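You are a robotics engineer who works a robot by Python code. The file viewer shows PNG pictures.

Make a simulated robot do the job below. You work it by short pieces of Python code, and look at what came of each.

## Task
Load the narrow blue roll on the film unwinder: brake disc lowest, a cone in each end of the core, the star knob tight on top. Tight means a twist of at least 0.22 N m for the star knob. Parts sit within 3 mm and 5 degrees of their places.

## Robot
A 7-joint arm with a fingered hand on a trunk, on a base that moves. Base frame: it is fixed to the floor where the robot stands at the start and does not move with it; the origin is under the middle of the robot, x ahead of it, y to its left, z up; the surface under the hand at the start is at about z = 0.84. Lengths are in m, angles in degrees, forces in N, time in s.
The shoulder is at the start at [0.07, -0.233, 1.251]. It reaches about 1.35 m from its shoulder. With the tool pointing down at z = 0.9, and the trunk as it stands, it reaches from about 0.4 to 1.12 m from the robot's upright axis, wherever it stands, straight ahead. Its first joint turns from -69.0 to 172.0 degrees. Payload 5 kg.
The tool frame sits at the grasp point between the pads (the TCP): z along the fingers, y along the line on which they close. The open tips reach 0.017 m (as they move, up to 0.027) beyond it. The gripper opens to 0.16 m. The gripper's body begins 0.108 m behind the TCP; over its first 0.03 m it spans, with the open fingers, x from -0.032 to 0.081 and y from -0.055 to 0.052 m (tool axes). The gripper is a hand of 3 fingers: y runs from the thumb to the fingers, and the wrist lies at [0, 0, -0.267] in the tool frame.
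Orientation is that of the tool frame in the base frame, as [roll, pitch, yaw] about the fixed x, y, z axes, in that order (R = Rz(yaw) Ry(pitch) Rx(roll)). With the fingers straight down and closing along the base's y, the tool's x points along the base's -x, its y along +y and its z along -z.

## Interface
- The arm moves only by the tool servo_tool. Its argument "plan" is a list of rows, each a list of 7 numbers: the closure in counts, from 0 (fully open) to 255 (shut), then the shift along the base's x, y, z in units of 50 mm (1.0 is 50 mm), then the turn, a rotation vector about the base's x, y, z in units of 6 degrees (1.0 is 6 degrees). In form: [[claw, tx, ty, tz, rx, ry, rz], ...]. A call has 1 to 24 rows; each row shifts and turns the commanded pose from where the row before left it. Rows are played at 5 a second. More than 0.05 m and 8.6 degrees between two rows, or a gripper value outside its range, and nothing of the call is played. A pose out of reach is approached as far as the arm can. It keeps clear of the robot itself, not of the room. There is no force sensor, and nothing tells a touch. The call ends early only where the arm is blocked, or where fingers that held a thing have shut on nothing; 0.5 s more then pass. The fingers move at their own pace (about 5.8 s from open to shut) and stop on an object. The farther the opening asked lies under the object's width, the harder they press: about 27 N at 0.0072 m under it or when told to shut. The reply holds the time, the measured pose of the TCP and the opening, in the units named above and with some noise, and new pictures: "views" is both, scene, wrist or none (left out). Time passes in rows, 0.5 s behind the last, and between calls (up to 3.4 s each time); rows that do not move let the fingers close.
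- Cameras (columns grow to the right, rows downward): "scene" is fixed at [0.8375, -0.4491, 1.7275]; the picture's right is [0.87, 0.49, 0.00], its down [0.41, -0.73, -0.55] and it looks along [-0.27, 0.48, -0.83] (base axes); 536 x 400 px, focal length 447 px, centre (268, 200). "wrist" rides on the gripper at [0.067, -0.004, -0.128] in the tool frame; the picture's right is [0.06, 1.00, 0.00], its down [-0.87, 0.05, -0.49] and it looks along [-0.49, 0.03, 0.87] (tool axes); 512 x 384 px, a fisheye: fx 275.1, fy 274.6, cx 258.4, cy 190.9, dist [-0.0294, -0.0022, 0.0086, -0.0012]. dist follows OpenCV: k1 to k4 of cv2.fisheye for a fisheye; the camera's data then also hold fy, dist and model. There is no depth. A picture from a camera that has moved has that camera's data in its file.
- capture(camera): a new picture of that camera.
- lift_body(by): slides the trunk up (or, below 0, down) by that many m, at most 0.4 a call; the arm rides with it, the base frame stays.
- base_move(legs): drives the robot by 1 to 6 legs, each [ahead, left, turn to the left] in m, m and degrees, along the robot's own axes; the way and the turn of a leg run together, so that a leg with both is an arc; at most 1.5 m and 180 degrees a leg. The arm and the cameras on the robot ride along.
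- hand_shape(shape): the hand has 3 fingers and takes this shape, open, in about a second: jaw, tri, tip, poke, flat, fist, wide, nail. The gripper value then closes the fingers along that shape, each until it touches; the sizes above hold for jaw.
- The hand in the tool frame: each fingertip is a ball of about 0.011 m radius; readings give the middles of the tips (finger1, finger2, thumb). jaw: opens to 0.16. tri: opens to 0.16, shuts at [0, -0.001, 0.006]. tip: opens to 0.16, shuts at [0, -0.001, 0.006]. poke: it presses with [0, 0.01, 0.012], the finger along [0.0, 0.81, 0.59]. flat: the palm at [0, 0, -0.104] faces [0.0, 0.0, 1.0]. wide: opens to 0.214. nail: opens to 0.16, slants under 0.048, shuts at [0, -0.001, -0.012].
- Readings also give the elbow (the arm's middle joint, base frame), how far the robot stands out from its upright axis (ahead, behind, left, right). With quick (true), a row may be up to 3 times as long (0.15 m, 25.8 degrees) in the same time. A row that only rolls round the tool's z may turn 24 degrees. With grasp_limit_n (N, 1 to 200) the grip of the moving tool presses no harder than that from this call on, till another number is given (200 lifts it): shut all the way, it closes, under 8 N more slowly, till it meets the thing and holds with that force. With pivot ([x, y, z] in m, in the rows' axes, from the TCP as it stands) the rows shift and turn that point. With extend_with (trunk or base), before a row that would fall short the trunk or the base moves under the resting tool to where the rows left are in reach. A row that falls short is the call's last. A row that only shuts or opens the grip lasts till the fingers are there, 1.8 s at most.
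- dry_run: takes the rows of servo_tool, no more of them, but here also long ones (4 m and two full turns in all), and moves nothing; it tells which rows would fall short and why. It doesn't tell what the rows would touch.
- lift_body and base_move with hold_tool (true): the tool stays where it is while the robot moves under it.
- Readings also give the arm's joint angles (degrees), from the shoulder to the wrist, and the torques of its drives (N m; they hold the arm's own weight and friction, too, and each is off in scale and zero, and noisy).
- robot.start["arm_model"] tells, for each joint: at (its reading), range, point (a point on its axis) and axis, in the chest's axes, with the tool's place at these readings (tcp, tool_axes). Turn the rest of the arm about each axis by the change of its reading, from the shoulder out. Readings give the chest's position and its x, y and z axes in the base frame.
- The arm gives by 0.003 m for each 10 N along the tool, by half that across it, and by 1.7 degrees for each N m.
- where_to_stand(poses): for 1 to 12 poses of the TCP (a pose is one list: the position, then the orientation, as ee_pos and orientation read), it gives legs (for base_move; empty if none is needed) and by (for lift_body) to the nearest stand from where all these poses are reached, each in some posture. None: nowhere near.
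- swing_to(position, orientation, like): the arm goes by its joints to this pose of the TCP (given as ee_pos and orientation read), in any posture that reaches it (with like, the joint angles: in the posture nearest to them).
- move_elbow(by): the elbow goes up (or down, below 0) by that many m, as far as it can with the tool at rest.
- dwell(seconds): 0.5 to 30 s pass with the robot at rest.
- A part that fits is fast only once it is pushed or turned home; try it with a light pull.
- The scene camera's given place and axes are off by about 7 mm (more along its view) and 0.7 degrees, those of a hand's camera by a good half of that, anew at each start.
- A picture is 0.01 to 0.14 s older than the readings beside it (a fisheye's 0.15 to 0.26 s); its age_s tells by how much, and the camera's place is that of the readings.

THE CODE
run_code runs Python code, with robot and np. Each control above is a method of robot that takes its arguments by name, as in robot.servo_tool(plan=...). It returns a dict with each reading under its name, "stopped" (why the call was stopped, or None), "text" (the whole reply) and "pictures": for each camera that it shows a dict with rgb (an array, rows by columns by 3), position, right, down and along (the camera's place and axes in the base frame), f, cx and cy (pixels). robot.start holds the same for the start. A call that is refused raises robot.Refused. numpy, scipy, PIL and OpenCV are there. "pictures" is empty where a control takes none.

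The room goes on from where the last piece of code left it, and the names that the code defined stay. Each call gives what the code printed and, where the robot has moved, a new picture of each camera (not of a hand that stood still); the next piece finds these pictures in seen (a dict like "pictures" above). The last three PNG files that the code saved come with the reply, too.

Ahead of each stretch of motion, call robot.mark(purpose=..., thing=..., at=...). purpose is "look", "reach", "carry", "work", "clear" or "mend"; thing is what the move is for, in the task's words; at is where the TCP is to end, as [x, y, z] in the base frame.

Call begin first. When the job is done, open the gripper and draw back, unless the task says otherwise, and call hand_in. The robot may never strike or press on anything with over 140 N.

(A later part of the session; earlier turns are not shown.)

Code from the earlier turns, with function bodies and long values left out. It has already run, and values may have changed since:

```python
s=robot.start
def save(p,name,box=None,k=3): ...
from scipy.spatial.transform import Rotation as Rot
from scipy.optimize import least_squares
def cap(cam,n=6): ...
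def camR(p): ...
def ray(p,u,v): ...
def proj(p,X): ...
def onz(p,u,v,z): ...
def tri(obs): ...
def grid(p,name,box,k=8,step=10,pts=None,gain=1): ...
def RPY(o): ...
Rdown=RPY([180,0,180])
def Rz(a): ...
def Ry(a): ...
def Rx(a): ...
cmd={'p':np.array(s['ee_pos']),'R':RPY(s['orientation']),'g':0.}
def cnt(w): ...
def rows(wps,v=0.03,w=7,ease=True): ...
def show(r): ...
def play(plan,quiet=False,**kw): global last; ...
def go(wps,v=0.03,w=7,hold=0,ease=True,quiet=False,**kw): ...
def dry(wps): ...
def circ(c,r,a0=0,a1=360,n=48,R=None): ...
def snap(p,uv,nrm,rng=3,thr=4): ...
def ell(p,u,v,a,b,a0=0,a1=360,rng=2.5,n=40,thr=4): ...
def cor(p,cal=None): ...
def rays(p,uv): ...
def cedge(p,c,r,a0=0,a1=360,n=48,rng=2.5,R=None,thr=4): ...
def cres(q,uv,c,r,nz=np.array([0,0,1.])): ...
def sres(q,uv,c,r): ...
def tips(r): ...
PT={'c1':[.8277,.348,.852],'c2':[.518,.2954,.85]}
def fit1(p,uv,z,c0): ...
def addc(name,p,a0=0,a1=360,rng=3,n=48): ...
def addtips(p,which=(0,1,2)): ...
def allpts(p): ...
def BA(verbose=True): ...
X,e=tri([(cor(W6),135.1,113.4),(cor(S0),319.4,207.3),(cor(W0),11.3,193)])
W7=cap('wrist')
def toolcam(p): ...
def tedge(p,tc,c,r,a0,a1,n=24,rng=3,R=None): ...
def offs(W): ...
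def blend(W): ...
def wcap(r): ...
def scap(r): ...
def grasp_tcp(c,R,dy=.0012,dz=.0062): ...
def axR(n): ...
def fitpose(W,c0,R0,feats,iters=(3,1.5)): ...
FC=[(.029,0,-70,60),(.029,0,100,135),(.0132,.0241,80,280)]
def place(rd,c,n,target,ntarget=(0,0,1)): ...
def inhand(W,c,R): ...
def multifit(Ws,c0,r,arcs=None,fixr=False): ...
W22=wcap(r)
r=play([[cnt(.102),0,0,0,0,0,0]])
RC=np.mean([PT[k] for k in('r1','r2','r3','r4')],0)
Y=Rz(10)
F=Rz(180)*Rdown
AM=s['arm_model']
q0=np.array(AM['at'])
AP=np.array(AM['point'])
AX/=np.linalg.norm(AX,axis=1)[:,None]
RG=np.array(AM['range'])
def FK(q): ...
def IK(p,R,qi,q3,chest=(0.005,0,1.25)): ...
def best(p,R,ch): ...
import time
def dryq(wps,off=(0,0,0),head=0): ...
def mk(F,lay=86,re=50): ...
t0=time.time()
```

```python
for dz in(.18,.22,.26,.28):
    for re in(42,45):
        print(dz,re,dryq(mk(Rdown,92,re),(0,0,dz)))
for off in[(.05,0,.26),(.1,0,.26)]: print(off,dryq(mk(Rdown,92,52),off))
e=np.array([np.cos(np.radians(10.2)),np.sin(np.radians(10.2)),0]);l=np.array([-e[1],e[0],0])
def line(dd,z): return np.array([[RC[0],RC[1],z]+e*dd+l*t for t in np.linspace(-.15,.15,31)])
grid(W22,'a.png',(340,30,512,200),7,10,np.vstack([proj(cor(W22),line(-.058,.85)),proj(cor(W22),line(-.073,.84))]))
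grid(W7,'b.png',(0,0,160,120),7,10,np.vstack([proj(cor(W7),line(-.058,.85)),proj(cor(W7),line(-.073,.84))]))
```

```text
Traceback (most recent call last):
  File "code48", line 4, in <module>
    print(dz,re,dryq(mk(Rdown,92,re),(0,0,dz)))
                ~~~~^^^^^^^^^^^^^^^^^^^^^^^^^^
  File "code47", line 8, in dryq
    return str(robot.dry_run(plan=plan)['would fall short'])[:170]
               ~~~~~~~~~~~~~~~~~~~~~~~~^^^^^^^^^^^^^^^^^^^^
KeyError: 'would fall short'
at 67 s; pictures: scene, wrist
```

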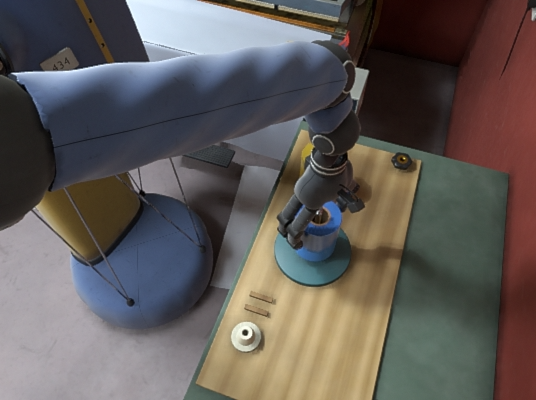

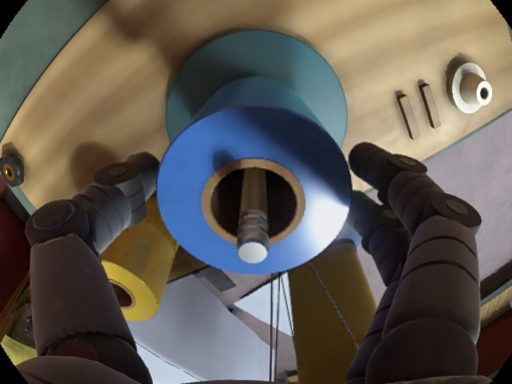

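```python
def dryq(wps,off=(0,0,0),head=0):
    p0,R0=cmd['p'],cmd['R'];plan=[];H=Rz(-head)
    for w in wps:
        p,R=w[:2]
        p=H.apply(np.array(p)-off);R=H*R;plan.append([cmd['g'],*map(float,(p-p0)/.05),*map(float,(R*R0.inv()).as_rotvec(degrees=True)/6)]);p0,R0=p,R
    return robot.dry_run(plan=plan)['text'].split('\n')[0][:150]
for dz in(.08,.12,.15,.18,.22,.26):
    for re in(42,45):
        print(dz,re,dryq(mk(Rdown,92,re),(0,0,dz)))
for off in[(.05,0,.26),(.1,0,.26)]: print(off,dryq(mk(Rdown,92,52),off))
e=np.array([np.cos(np.radians(10.2)),np.sin(np.radians(10.2)),0]);l=np.array([-e[1],e[0],0])
def line(dd,z): return np.array([[RC[0],RC[1],z]+e*dd+l*t for t in np.linspace(-.15,.15,31)])
grid(W22,'a.png',(340,30,512,200),7,10,np.vstack([proj(cor(W22),line(-.058,.85)),proj(cor(W22),line(-.073,.84))]))
grid(W7,'b.png',(0,0,160,120),7,10,np.vstack([proj(cor(W7),line(-.058,.85)),proj(cor(W7),line(-.073,.84))]))
```

```text
0.08 42 would fall short: row 9 (row 9: joint 4 at its end (1 is at the shoulder); short by 0.012 m and 29.0 degrees; another posture of the arm reaches the l
0.08 45 would fall short: row 9 (row 9: joint 4 at its end (1 is at the shoulder); short by 0.012 m and 29.0 degrees; another posture of the arm reaches the l
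0.12 42 every row is in reach
0.12 45 every row is in reach
0.15 42 every row is in reach
0.15 45 every row is in reach
0.18 42 every row is in reach
0.18 45 every row is in reach
0.22 42 every row is in reach
0.22 45 every row is in reach
0.26 42 every row is in reach
0.26 45 every row is in reach
(0.05, 0, 0.26) every row is in reach
(0.1, 0, 0.26) would fall short: row 9 (row 9: the arm can't take that pose from this posture; short by 0.006 m and 13.0 degrees; another posture of the arm reaches
at 67 s; pictures: scene, wrist, a.png, b.png
```

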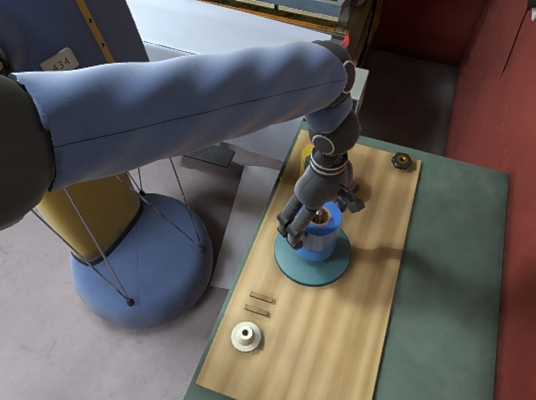

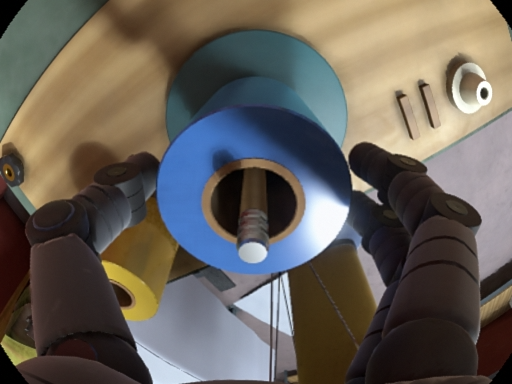

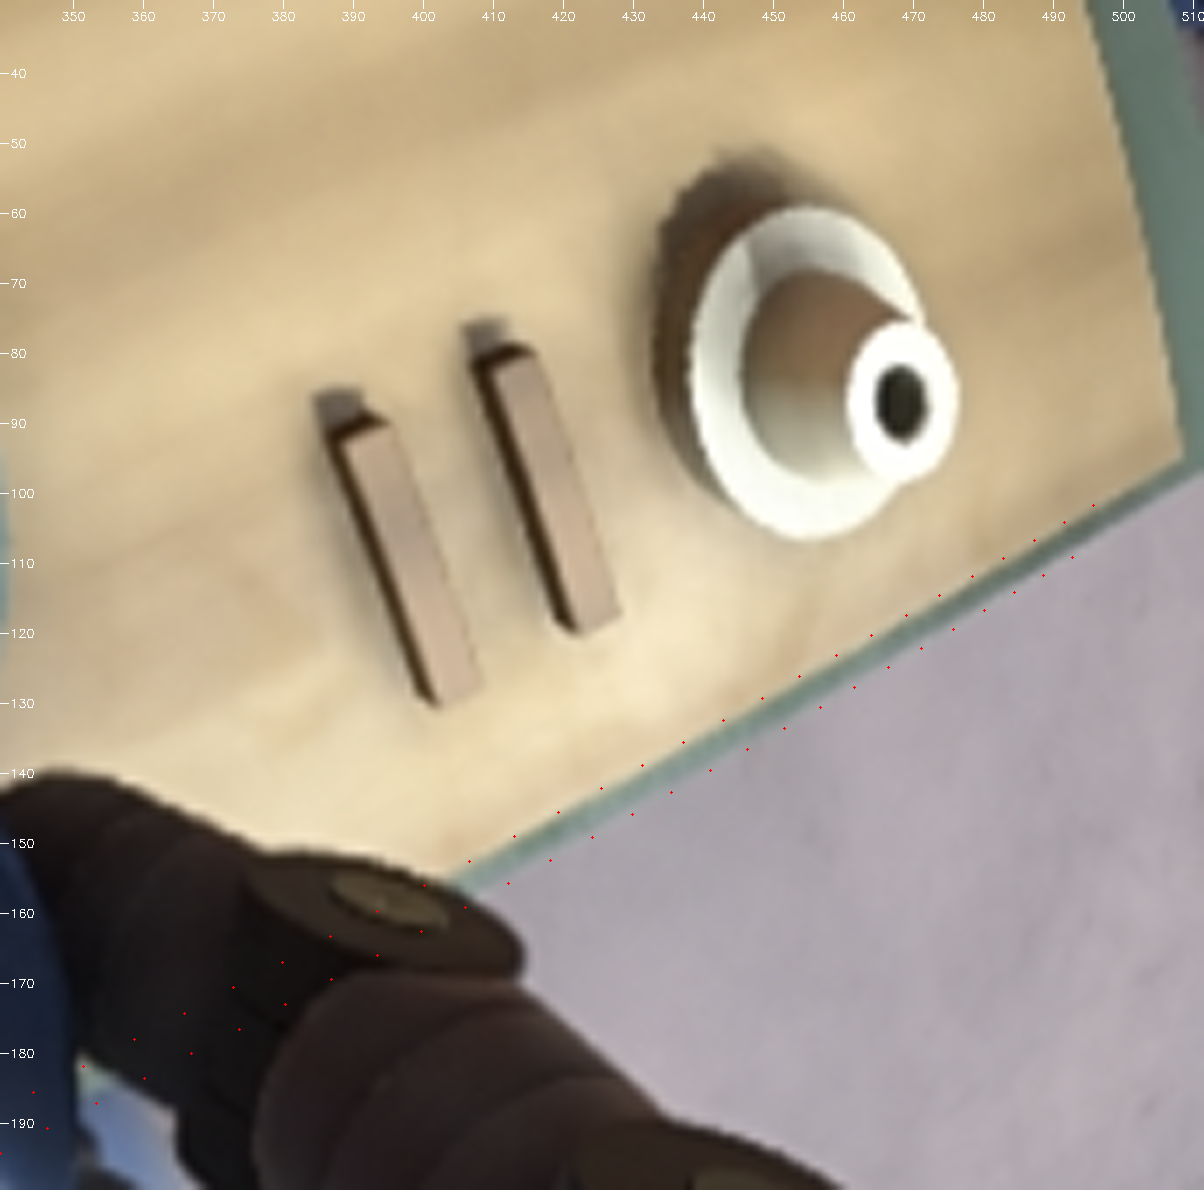

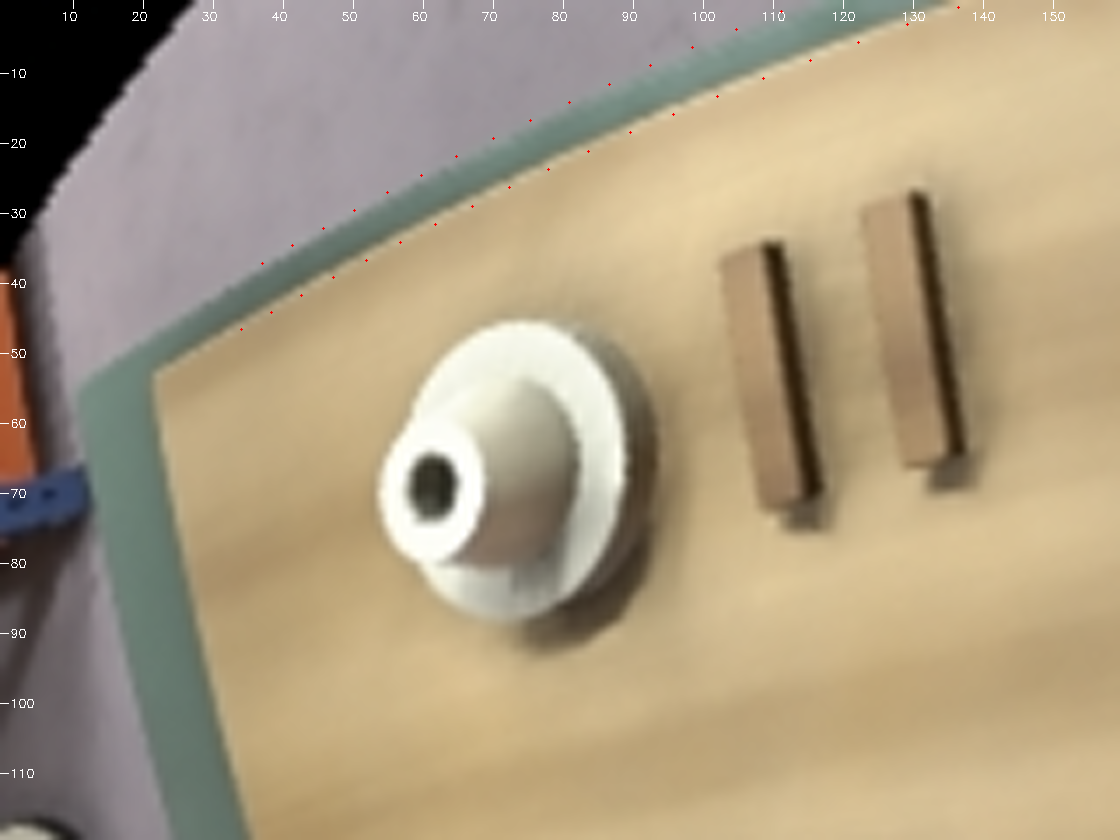

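```python
robot.mark(purpose='clear',thing='blue roll',at=[0.706,-0.012,1.157])
r=robot.lift_body(by=0.18);cmd['p']=cmd['p']+[0,0,.18];show(r)
Y=Rz(10.2);RD=Y*Rdown;cB=np.array([.6768,-.2505,.8625]);t=grasp_tcp(cB,RD,dy=.002)
robot.mark(purpose='reach',thing='upper cone',at=[float(x) for x in t])
r=go([([.70,-.09,1.12],Rz(105)*Rdown,cnt(.09)),([.688,-.19,1.04],Rz(50)*Rdown,cnt(.075)),(t+[.002,0,.055],RD,cnt(.062))],v=0.024,w=7.5,hold=0)
```

```text
t 69.7 pos [0.7052, -0.0128, 1.1555] ori [179.9, 0.0, -24.7] w 0.0985 stop None
  err mm [-2.5198 -0.5956 -0.8   ] deg [-0.09  0.04  0.3 ]
  q [120.0, 18.5, -119.8, 109.2, -62.8, 20.3, -67.2] tau [48.53, -0.42, 13.58, -9.38, -0.28, -0.06, 0.19]
  tips [[0.015, 0.0611, 0.0065], [-0.0151, 0.0614, 0.0067], [0.0, -0.063, 0.0054]] elbow [0.5492, -0.3778, 1.6865] chest [0.006, -0.0035, 1.4309]
t 74.6 pos [0.6775, -0.2531, 0.923] ori [179.9, -0.2, -169.8] w 0.0628 stop None
  err mm [-1.6542 -0.6316 -0.7   ] deg [ 0.06  0.21 -0.  ]
  q [99.3, 42.4, -122.4, 112.0, -63.4, -3.1, 56.7] tau [46.73, -5.43, 15.37, -2.37, 0.15, -0.27, -0.19]
  tips [[0.0146, 0.042, 0.0061], [-0.0148, 0.0422, 0.0059], [-0.0001, -0.0438, 0.0052]] elbow [0.5064, -0.5895, 1.4816] chest [0.0058, -0.0066, 1.4319]
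at 75 s; pictures: scene, wrist
```

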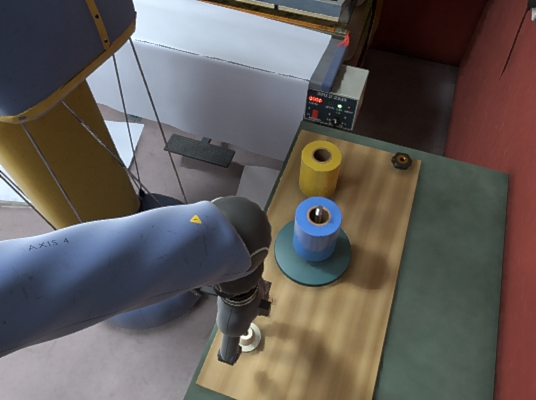

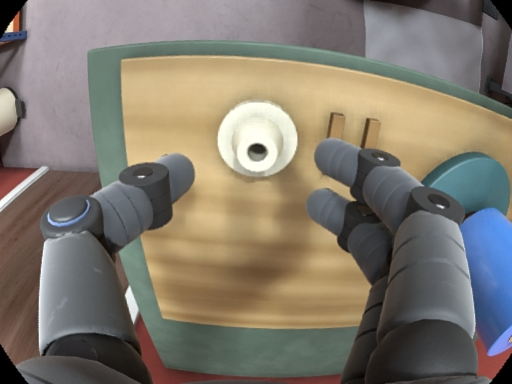

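```python
W25=wcap(r);c,R,E=fitpose(W25,[.6768,-.2505,.8614],Rz(190),[(.029,0,-140,140),(.0132,.0241,80,280)])
q=cor(W25)
grid(W25,'a.png',(200,70,400,200),7,10,np.vstack([E,proj(q,[PT[k] for k in('r1','r2','r3','r4')])]))
print(fit1(W25,cedge(W25,c,.029,50,330),.8614,[*c,.029]))
```

```text
fit c [ 0.6764 -0.2506  0.86  ] axis [-0.0089 -0.0063  0.9999] res 0.15 79
[ 0.676  -0.2507  0.0288]
at 75 s; pictures: a.png
```

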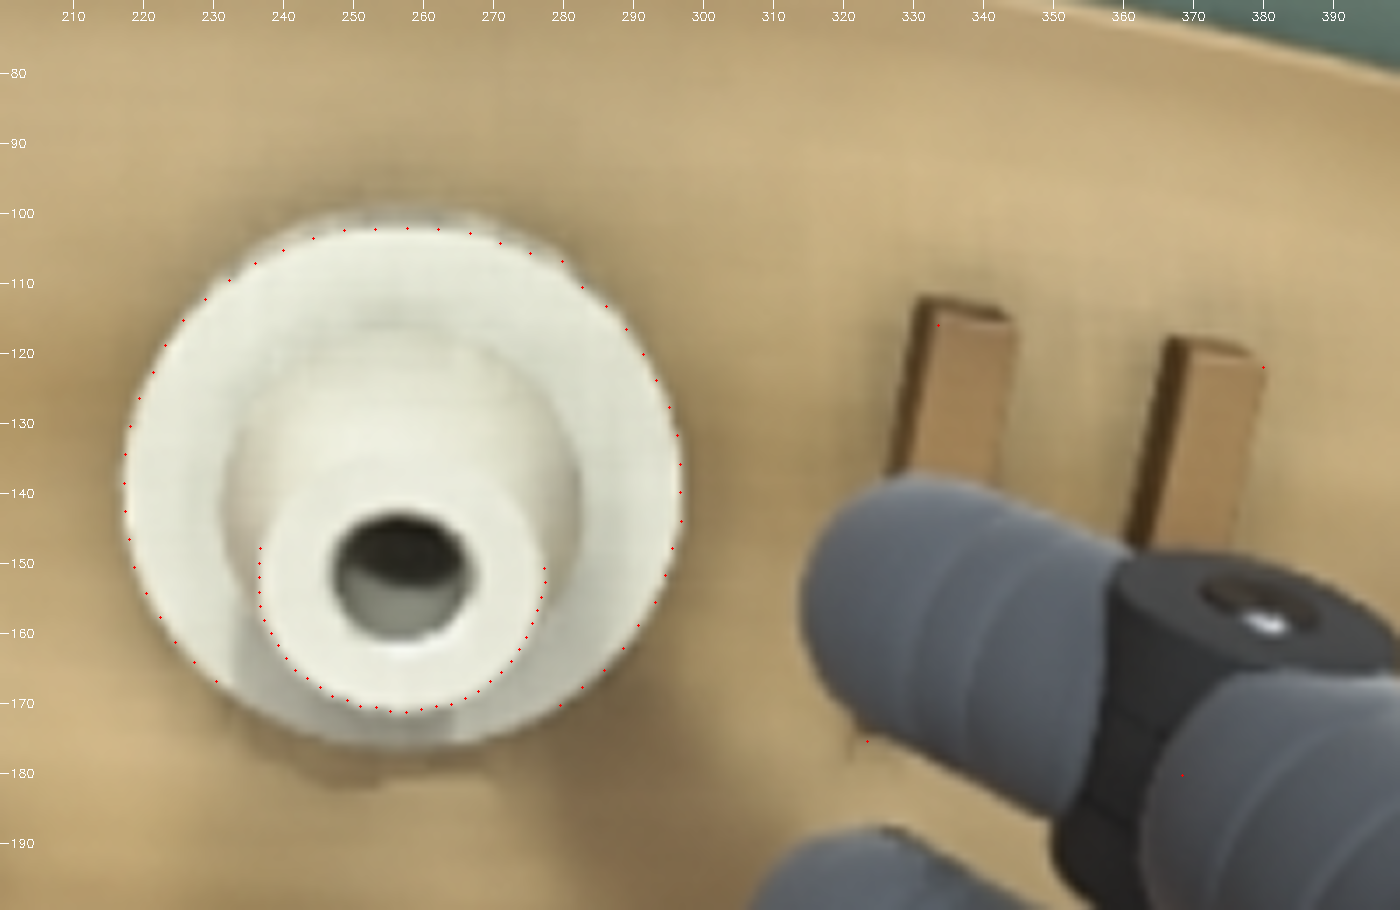

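```python
r=go([([.6783,-.2520,.89],RD,cnt(.061)),([.6783,-.2520,.8676],RD,cnt(.061))],v=0.011,grasp_limit_n=10)
r=play([[cnt(.035),0,0,0,0,0,0]])
RC0=np.array([RC[0],RC[1],0])
def at(de,z,dl=0): return RC0+e*de+l*dl+[0,0,z]
def RP(a): return Y*Ry(a)*Rdown
lay=[(cmd['p']+[0,0,.025],RD),(at(.004,.925,-.055),RP(-22)),(at(.004,.935,-.025),RP(-58)),(at(.004,.915,-.001),RP(-90)),(at(.004,.886,-.001),RP(-90))]
back=[(at(.0,.95),RP(-75)),(at(.01,.97),RP(-35)),(at(.03,.96),RP(5)),(at(.05,.92),RP(46)),(at(.005,.88),RP(46))]
print(dryq(lay+back))
plan,_=rows([(p,R,None) for p,R in lay],v=.012,w=6);print(len(plan),robot.dry_run(plan=plan[:24])['text'])
```

```text
t 76.4 pos [0.6758, -0.2529, 0.8675] ori [179.8, -0.3, -169.7] w 0.0628 stop None
  err mm [-2.5 -0.9 -0.1] deg [0.14 0.33 0.1 ]
  q [95.3, 41.2, -123.8, 109.3, -60.0, -5.9, 55.0] tau [45.65, -2.76, 14.82, 0.14, 0.09, -0.21, -0.36]
  tips [[0.0146, 0.042, 0.0061], [-0.0148, 0.0422, 0.0059], [-0.0001, -0.0438, 0.0052]] elbow [0.5111, -0.5766, 1.4486] chest [0.0069, -0.0057, 1.4276]
t 77.5 pos [0.6759, -0.2528, 0.8678] ori [179.7, -0.3, -169.7] w 0.0494 stop None
  err mm [-2.4 -0.8  0.2] deg [0.24 0.35 0.1 ]
  q [95.3, 41.2, -123.8, 109.3, -60.0, -5.9, 55.0] tau [46.67, -4.4, 11.96, 0.21, 0.01, -0.08, -0.29]
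  tips [[0.0148, 0.0344, 0.0069], [-0.0152, 0.0354, 0.0054], [0.0001, -0.036, 0.0043]] elbow [0.5111, -0.5766, 1.4486] chest [0.0069, -0.0059, 1.4276]
every row is in reach
22 every row is in reach
fingertips at the last pose, as now bent (base frame): [[0.666, -0.144, 0.872], [0.666, -0.144, 0.902], [0.678, -0.214, 0.887]]
at 78 s; pictures: scene, wrist
```

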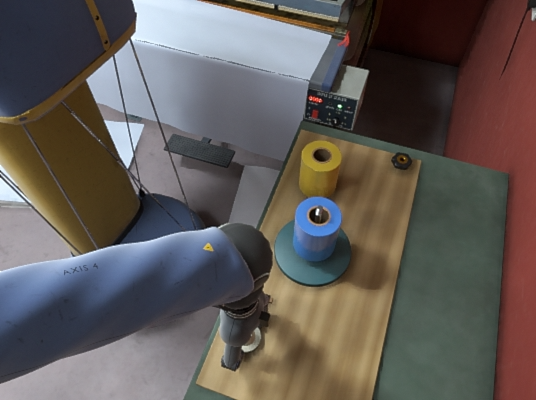

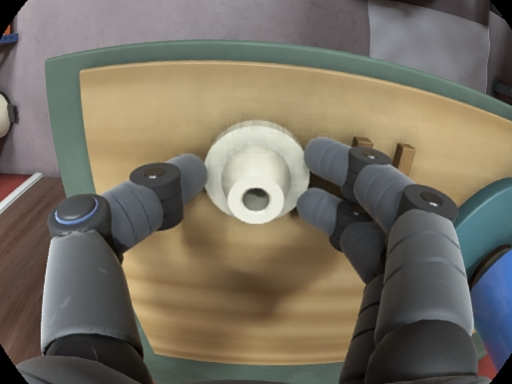

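```python
W26=wcap(r);c,R,E=fitpose(W26,np.array(r['ee_pos'])+RD.apply([0,.001,.0065]),Rz(190),FC);hB=inhand(W26,c,R);print(hB)
robot.mark(purpose='carry',thing='upper cone',at=[float(x) for x in at(.004,.886)])
r=go([(cmd['p']+[0,0,.03],RD,None),(at(.005,.935,-.055),RP(-22),None),(at(.005,.95,-.025),RP(-58),None),(at(.005,.935,-.001),RP(-91),None)],v=.013,w=6)
```

```text
fit c [ 0.677  -0.2506  0.8606] axis [0.0004 0.0085 1.    ] res 0.13 59
(array([-0.0015,  0.0019,  0.0072]), array([ 0.0033,  0.0135, -0.9999]))
t 82.2 pos [0.6662, -0.1802, 0.9366] ori [-9.9, 89.3, 0.5] w 0.0487 stop None
  err mm [-3.188  -2.2915  1.6   ] deg [-0.17  0.28  0.2 ]
  q [35.8, 48.6, -104.3, 118.2, 79.2, -21.2, -62.7] tau [26.59, 15.01, 9.23, 11.5, 1.7, 1.41, -0.21]
  tips [[0.0148, 0.0344, 0.0069], [-0.0152, 0.0354, 0.0054], [-0.0003, -0.0373, 0.0044]] elbow [0.2942, -0.6335, 1.1016] chest [0.0053, -0.0054, 1.4298]
at 82 s; pictures: scene, wrist
```

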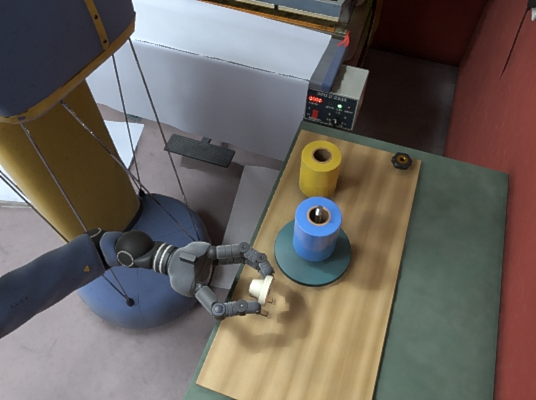

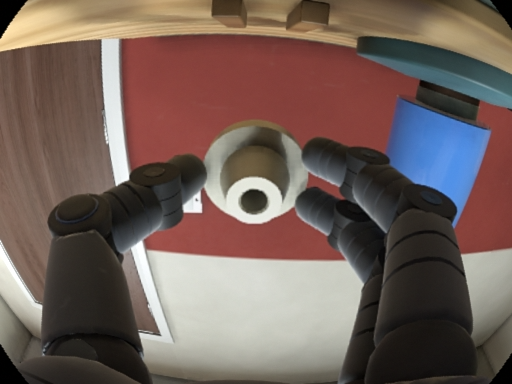

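```python
W27=wcap(r);S27=scap(r);Rm=RPY(r['orientation'])
def coneR(Rm): return Rm*Rx(180)
c,R,E=fitpose(W27,np.array(r['ee_pos'])+Rm.apply(hB[0]),coneR(Rm),FC,(4,2,1.5));hB=inhand(W27,c,R);print(hB)
def loc(p): return np.array([(p-RC0)@e,(p-RC0)@l,p[2]])
print('cone local',loc(c),'tcp',loc(np.array(r['ee_pos'])),'axis',R.apply([0,0,1.])@np.c_[e,l,[0,0,1]])
q=cor(W27)
rl=[at(de,z,dl) for de in(-.025,.025) for z in(.849,.857) for dl in(-.02,-.01,.01,.02)]
grid(W27,'a.png',(180,0,350,235),5,10,np.vstack([E,proj(q,rl)]),gain=1.4)
grid(W27,'b.png',(380,50,512,150),9,10,np.vstack([proj(q,circ([.7057,-.0135,z],rr,150,290,12)) for z,rr in[(.873,.028),(.877,.029),(.8885,.029),(.893,.045)]]),gain=2.2)
grid(S27,'c.png',(190,220,310,330),9,10,None,gain=1.3)
```

```text
fit c [ 0.6737 -0.1776  0.9381] axis [-0.9845 -0.1754  0.0008] res 0.12 53
(array([-0.0014,  0.0012,  0.0078]), array([-0.0128,  0.0052, -0.9999]))
cone local [ 0.0093 -0.0015  0.9381] tcp [ 0.0015 -0.0027  0.9366] axis [-1.      0.0017  0.0008]
at 82 s; pictures: a.png, b.png, c.png
```

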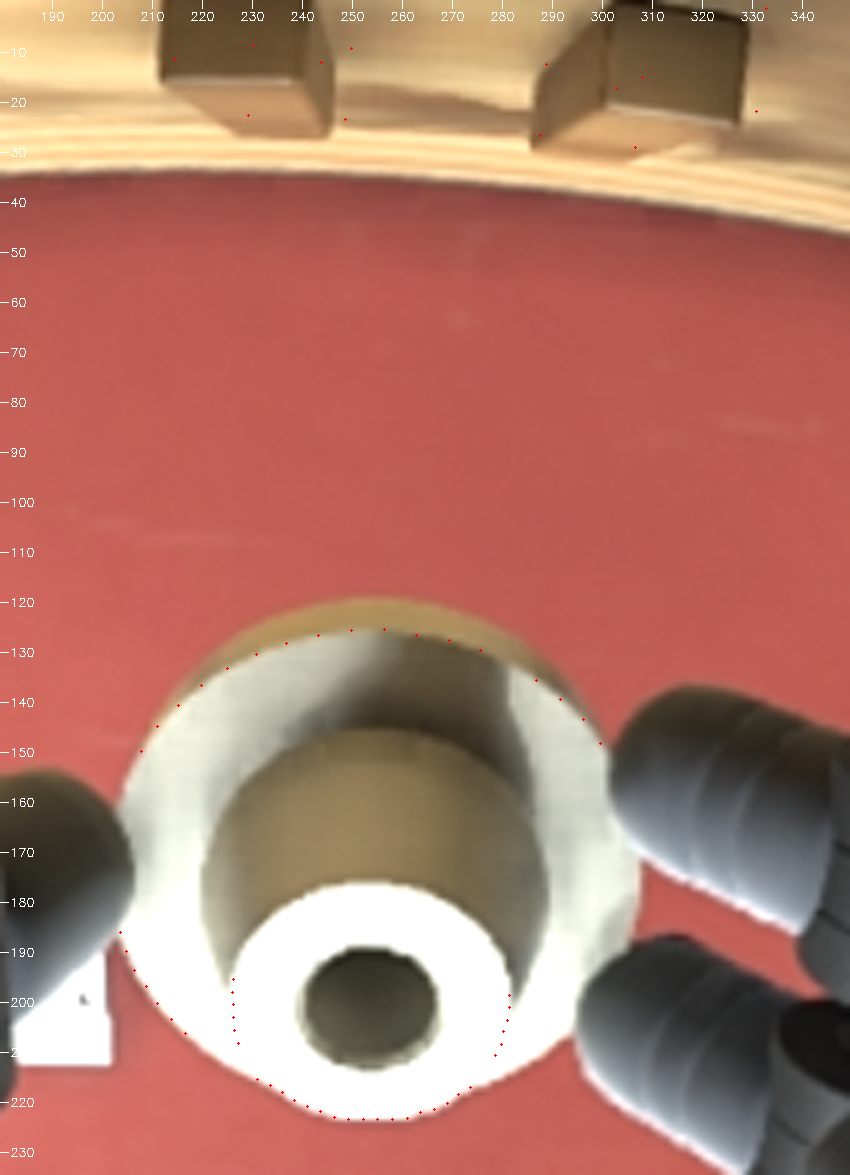

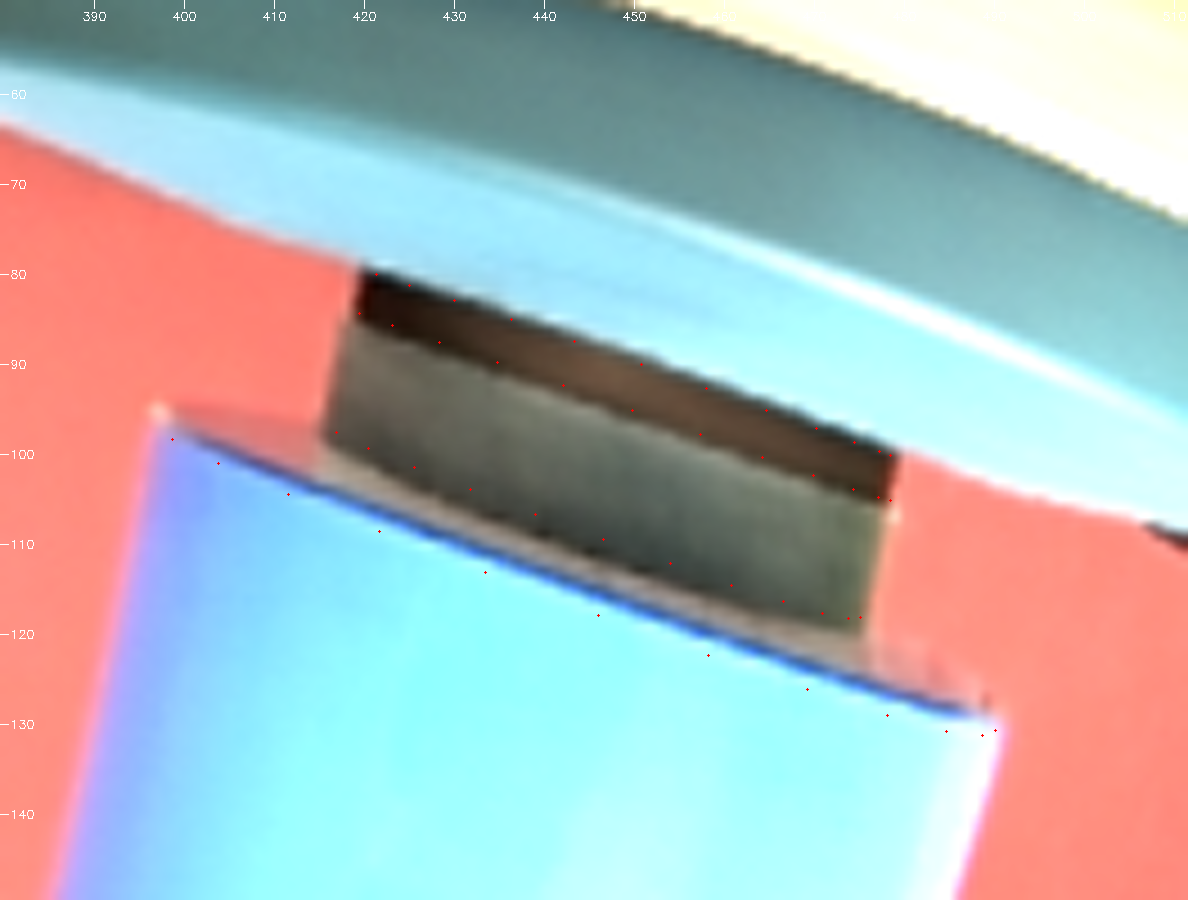

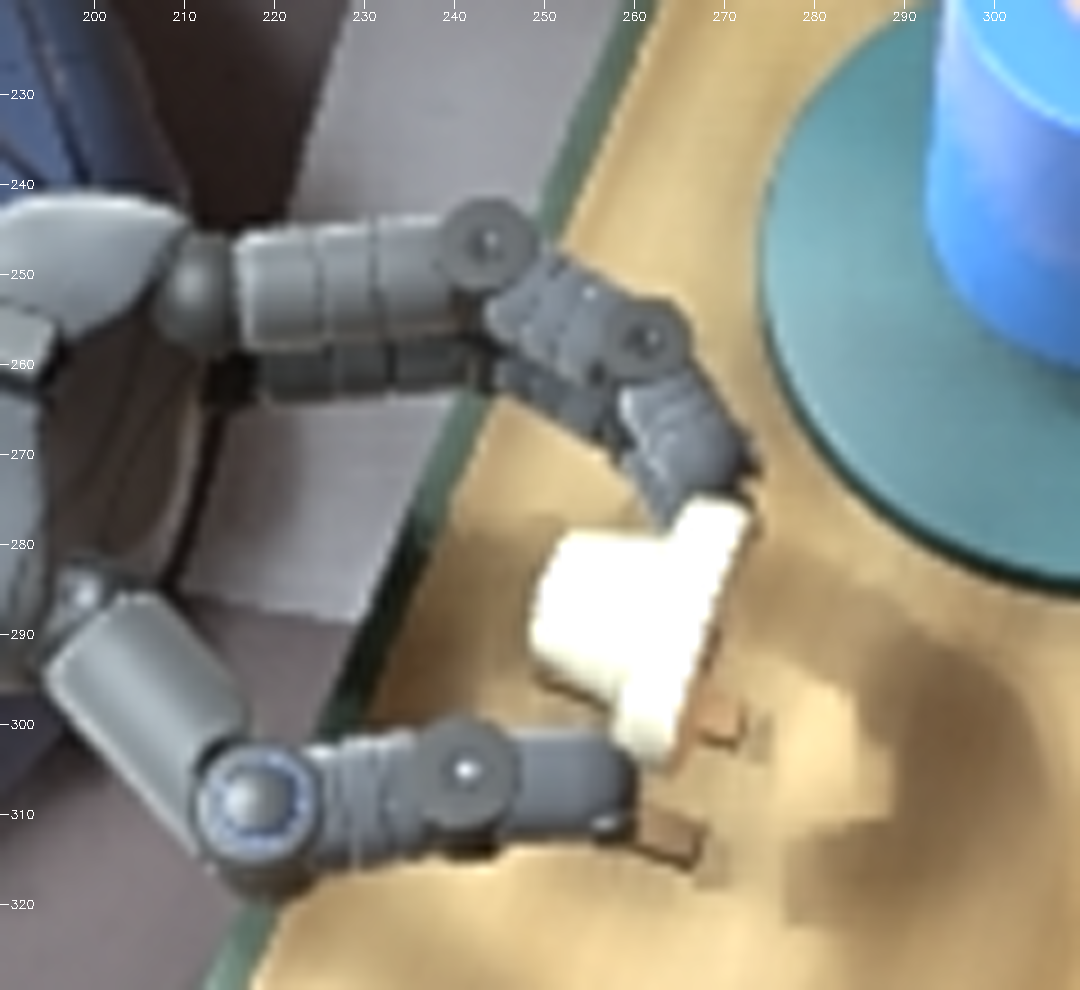

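```python
p1=cmd['p']+e*.001+l*.0003
print(dryq([([p1[0],p1[1],.8838],RP(-93.2))]+back))
r=go([([p1[0],p1[1],.897],RP(-93.2),None),([p1[0],p1[1],.8838],RP(-93.2),None)],v=.007,hold=1)
W28=wcap(r);S28=scap(r);Rm=RPY(r['orientation'])
print('cone local',loc(np.array(r['ee_pos'])+Rm.apply(hB[0])))
grid(S28,'c.png',(190,240,310,350),9,10,None,gain=1.1)
```

```text
every row is in reach
t 84.6 pos [0.6695, -0.1785, 0.8861] ori [-0.8, 86.8, 9.3] w 0.0487 stop None
  err mm [-0.819  -1.0638  2.3   ] deg [-0.04 -0.01 -0.1 ]
  q [21.5, 46.4, -87.8, 111.0, 70.6, -12.4, -60.7] tau [22.33, 17.26, 8.04, 12.57, 1.89, 1.15, -0.21]
  tips [[0.0148, 0.0344, 0.0069], [-0.0152, 0.0354, 0.0054], [-0.0003, -0.0373, 0.0044]] elbow [0.2214, -0.6145, 1.0434] chest [0.0034, -0.0056, 1.4299]
cone local [ 0.0127 -0.0004  0.8879]
at 85 s; pictures: scene, wrist, c.png
```

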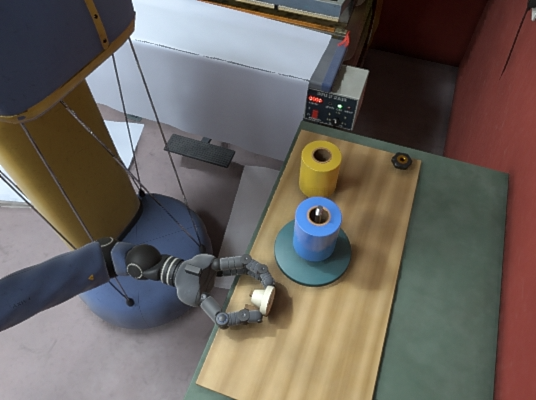

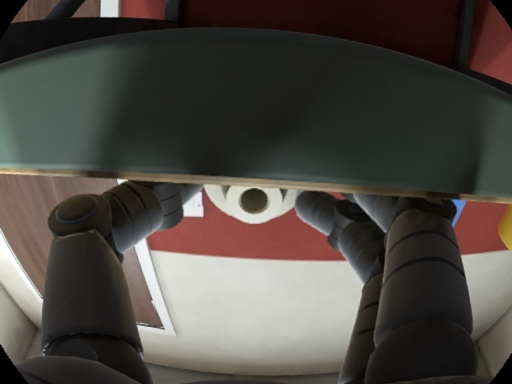

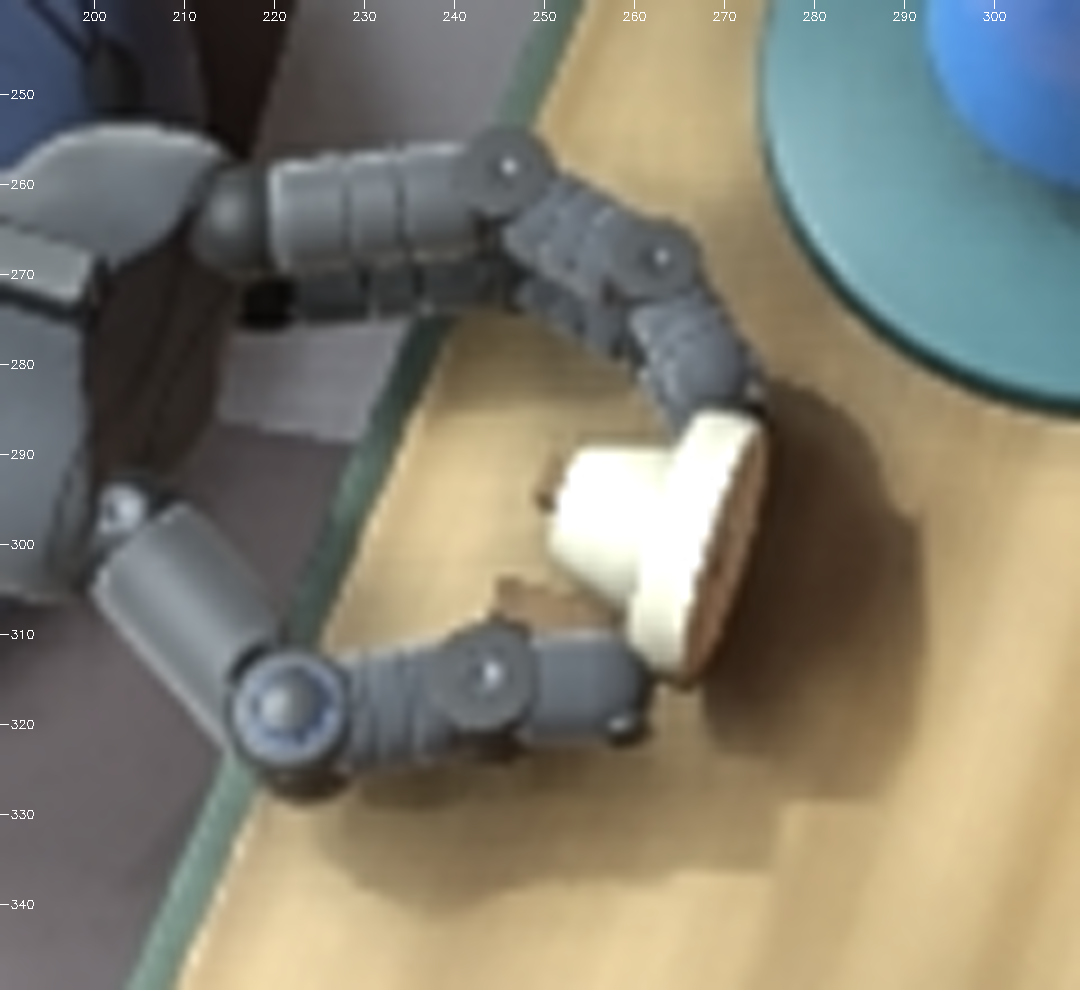

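```python
r=go([(cmd['p']-e*.0015-l*.0005+[0,0,-.002],None,None)],ease=False,hold=1)
robot.mark(purpose='clear',thing='upper cone',at=[float(x) for x in at(.004,.95)])
r=play([[cnt(.070),0,0,0,0,0,0]])
```

```text
t 85.2 pos [0.6679, -0.1792, 0.884] ori [-0.8, 86.8, 9.2] w 0.0487 stop None
  err mm [-1.0313 -1.0061  2.2   ] deg [-0.04 -0.01 -0.2 ]
  q [21.4, 46.4, -87.8, 110.8, 70.7, -12.3, -60.6] tau [22.16, 16.3, 7.61, 13.61, 1.86, 1.19, -0.02]
  tips [[0.0148, 0.0344, 0.0069], [-0.0152, 0.0354, 0.0054], [-0.0003, -0.0373, 0.0044]] elbow [0.2214, -0.6145, 1.0434] chest [0.0033, -0.0056, 1.4299]
t 86.3 pos [0.6679, -0.1792, 0.8839] ori [-0.8, 86.8, 9.2] w 0.0688 stop None
  err mm [-1.0313 -1.0061  2.1   ] deg [-0.04 -0.01 -0.2 ]
  q [21.4, 46.4, -87.8, 110.8, 70.7, -12.3, -60.6] tau [21.4, 18.05, 7.13, 11.17, 1.87, 1.16, 0.05]
  tips [[0.015, 0.0445, 0.0069], [-0.0152, 0.0445, 0.006], [0.0, -0.0468, 0.0056]] elbow [0.2214, -0.6145, 1.0434] chest [0.0033, -0.0055, 1.4299]
at 86 s; pictures: scene, wrist
```

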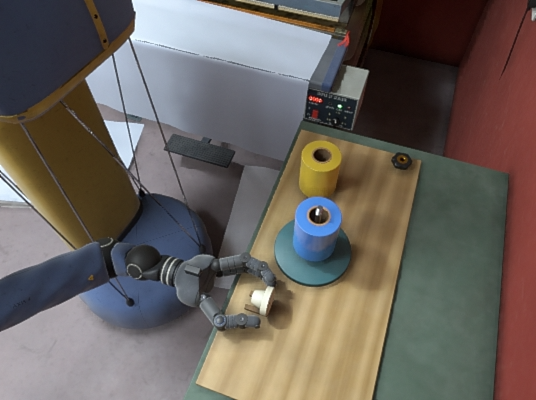

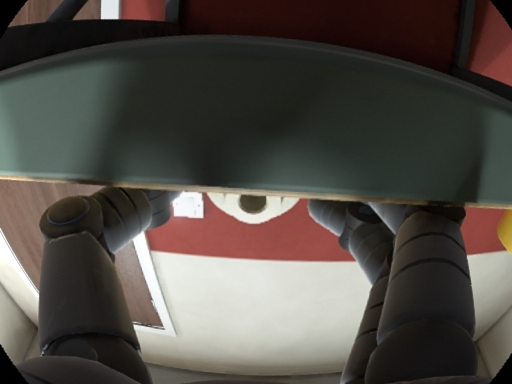

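```python
S29=scap(r);grid(S29,'c.png',(190,240,310,350),9,10,None,gain=1.0)
```

```text
at 86 s; pictures: c.png
```

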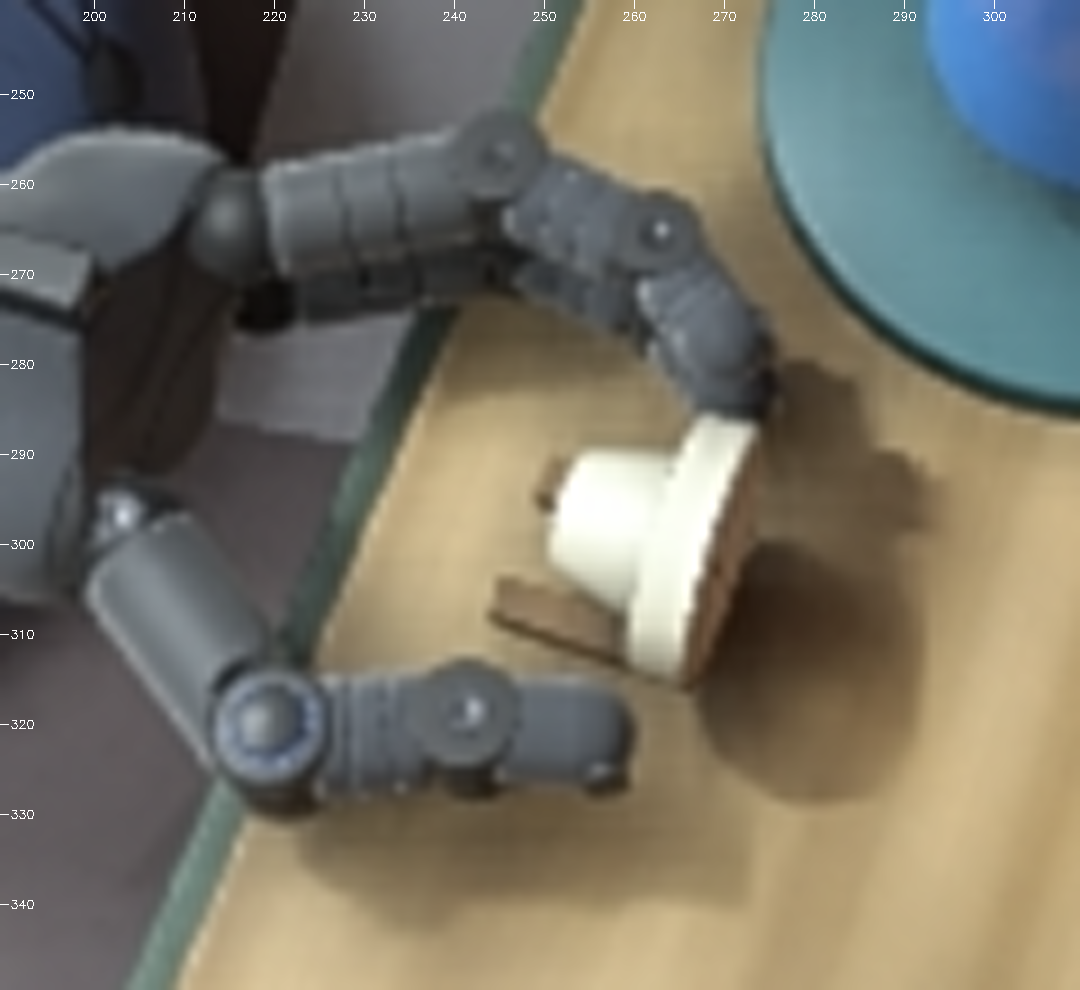

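```python
f1=np.array([.015,.043,.006])
def tcp_for(pt,R,f): return pt-R.apply(f)
pre=tcp_for(at(.050,.912,-.001),RP(45),f1);print(loc(pre))
path=[(cmd['p']+[0,0,.035],RP(-90)),(at(.004,.955),RP(-70)),(at(.015,.97,-.01),RP(-30)),(at(.045,.955,-.03),RP(12)),(pre+[.002,.001,0],RP(45))]
plan,_=rows([(p,R,cnt(.063)) for p,R in path],v=.014,w=7);print(len(plan))
txt=robot.dry_run(plan=plan[:24])['text'];print(txt);print(dryq(path+[(at(.005,.887),RP(48))]),dryq(path+[(at(.005,.887),RP(46))]))
if txt.startswith('every'):
    robot.mark(purpose='reach',thing='upper cone',at=[float(x) for x in pre])
    r=play(plan)
```

```text
[ 0.0648 -0.044   0.9056]
24
would fall short: row 24 (row 24: joint 3, 5 at its end (1 is at the shoulder); short by 0.004 m and 2.0 degrees; another posture of the arm reaches the last pose; with extend_with the robot looks for a place from which the rows are in reach)
fingertips at the last pose, as now bent (base frame): [[0.713, -0.167, 0.913], [0.735, -0.163, 0.893], [0.741, -0.256, 0.904]]
would fall short: row 5 (row 5: joint 3, 5 at its end (1 is at the shoulder); short by 0.003 m and 2.0 degrees; another posture of the arm reaches the would fall short: row 5 (row 5: joint 3, 5 at its end (1 is at the shoulder); short by 0.003 m and 2.0 degrees; another posture of the arm reaches the
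at 86 s; pictures: scene, wrist
```

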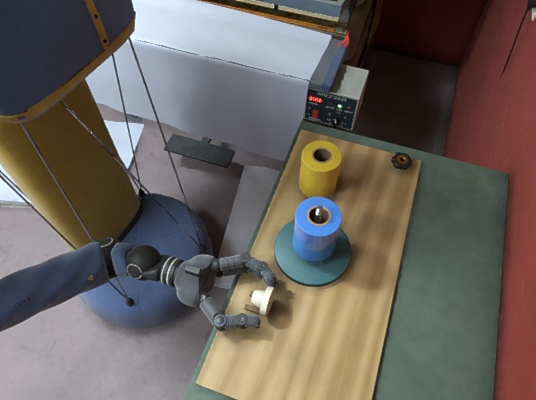

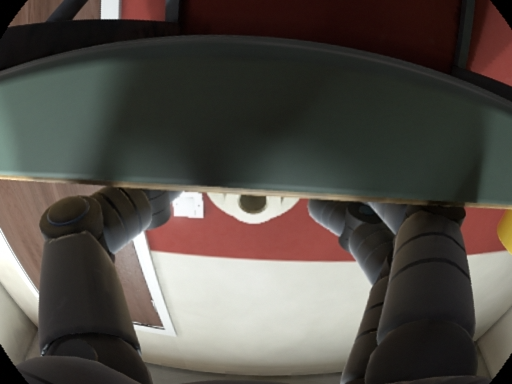

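```python
pre=tcp_for(at(.048,.910,-.001),RP(35),f1)
path=[(cmd['p']+[0,0,.035],RP(-90)),(at(.004,.955),RP(-70)),(at(.015,.97,-.01),RP(-30)),(at(.048,.955,-.03),RP(10)),(pre+[.002,.001,0],RP(35))]
plan,_=rows([(p,R,cnt(.063)) for p,R in path],v=.014,w=7);print(len(plan))
txt=robot.dry_run(plan=plan[:24])['text'];print(txt)
if txt.startswith('every'):
    robot.mark(purpose='reach',thing='upper cone',at=[float(x) for x in pre])
    r=play(plan)
```

```text
23
every row is in reach
fingertips at the last pose, as now bent (base frame): [[0.711, -0.168, 0.911], [0.736, -0.163, 0.894], [0.741, -0.256, 0.903]]
t 92.0 pos [0.7345, -0.2097, 0.9072] ori [179.5, -35.2, -169.5] w 0.0626 stop None
  err mm [-2.3032 -0.871   0.8887] deg [0.37 0.27 0.01]
  q [95.6, 15.2, -134.1, 71.7, -79.3, 42.0, 35.4] tau [59.96, -3.2, 9.03, -7.14, -1.48, 0.27, -0.16]
  tips [[0.015, 0.0419, 0.0062], [-0.0144, 0.0421, 0.0059], [-0.0004, -0.0427, 0.0047]] elbow [0.6179, -0.3559, 1.456] chest [0.0075, -0.0041, 1.4293]
at 92 s; pictures: scene, wrist
```

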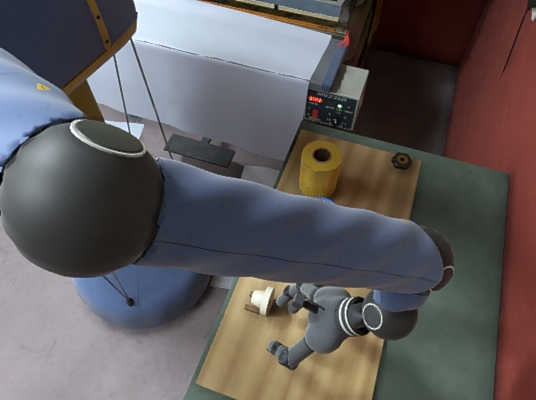

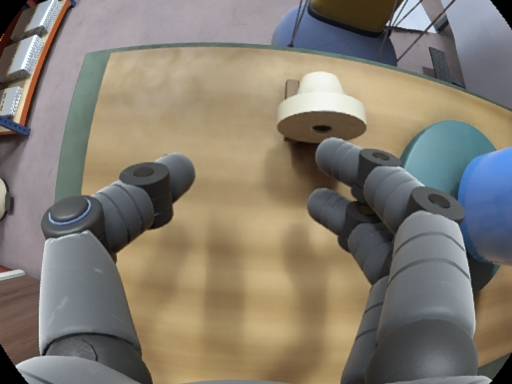

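```python
W30=wcap(r);S30=scap(r);print([loc(t) for t in tips(r)])
Rst=coneR(RP(-90));cst=at(.0112,.886,-.001)
def conepts(c,R): return np.vstack([circ(c+R.apply([0,0,h]),rr,R=R) for rr,h in[(.029,0),(.029,-.012),(.0132,.0241)]])
grid(W30,'a.png',(250,60,400,200),8,10,proj(cor(W30),conepts(cst,Rst)));grid(S30,'c.png',(210,250,330,360),9,10,None)
for a in(46,48,50,52): print(a,dryq([(at(.03,.907,-.002),RP(a-3)),(at(.005,.887,-.002),RP(a))]))
```

```text
[array([ 0.0476, -0.0019,  0.9111]), array([ 0.0718, -0.0016,  0.8944]), array([ 0.0611, -0.0865,  0.9028])]
46 every row is in reach
48 every row is in reach
50 every row is in reach
52 would fall short: row 1, 2 (row 1: joint 3, 5 at its end (1 is at the shoulder); short by 0.005 m and 2.0 degrees; another posture of the arm reaches
at 92 s; pictures: scene, wrist, a.png, c.png
```

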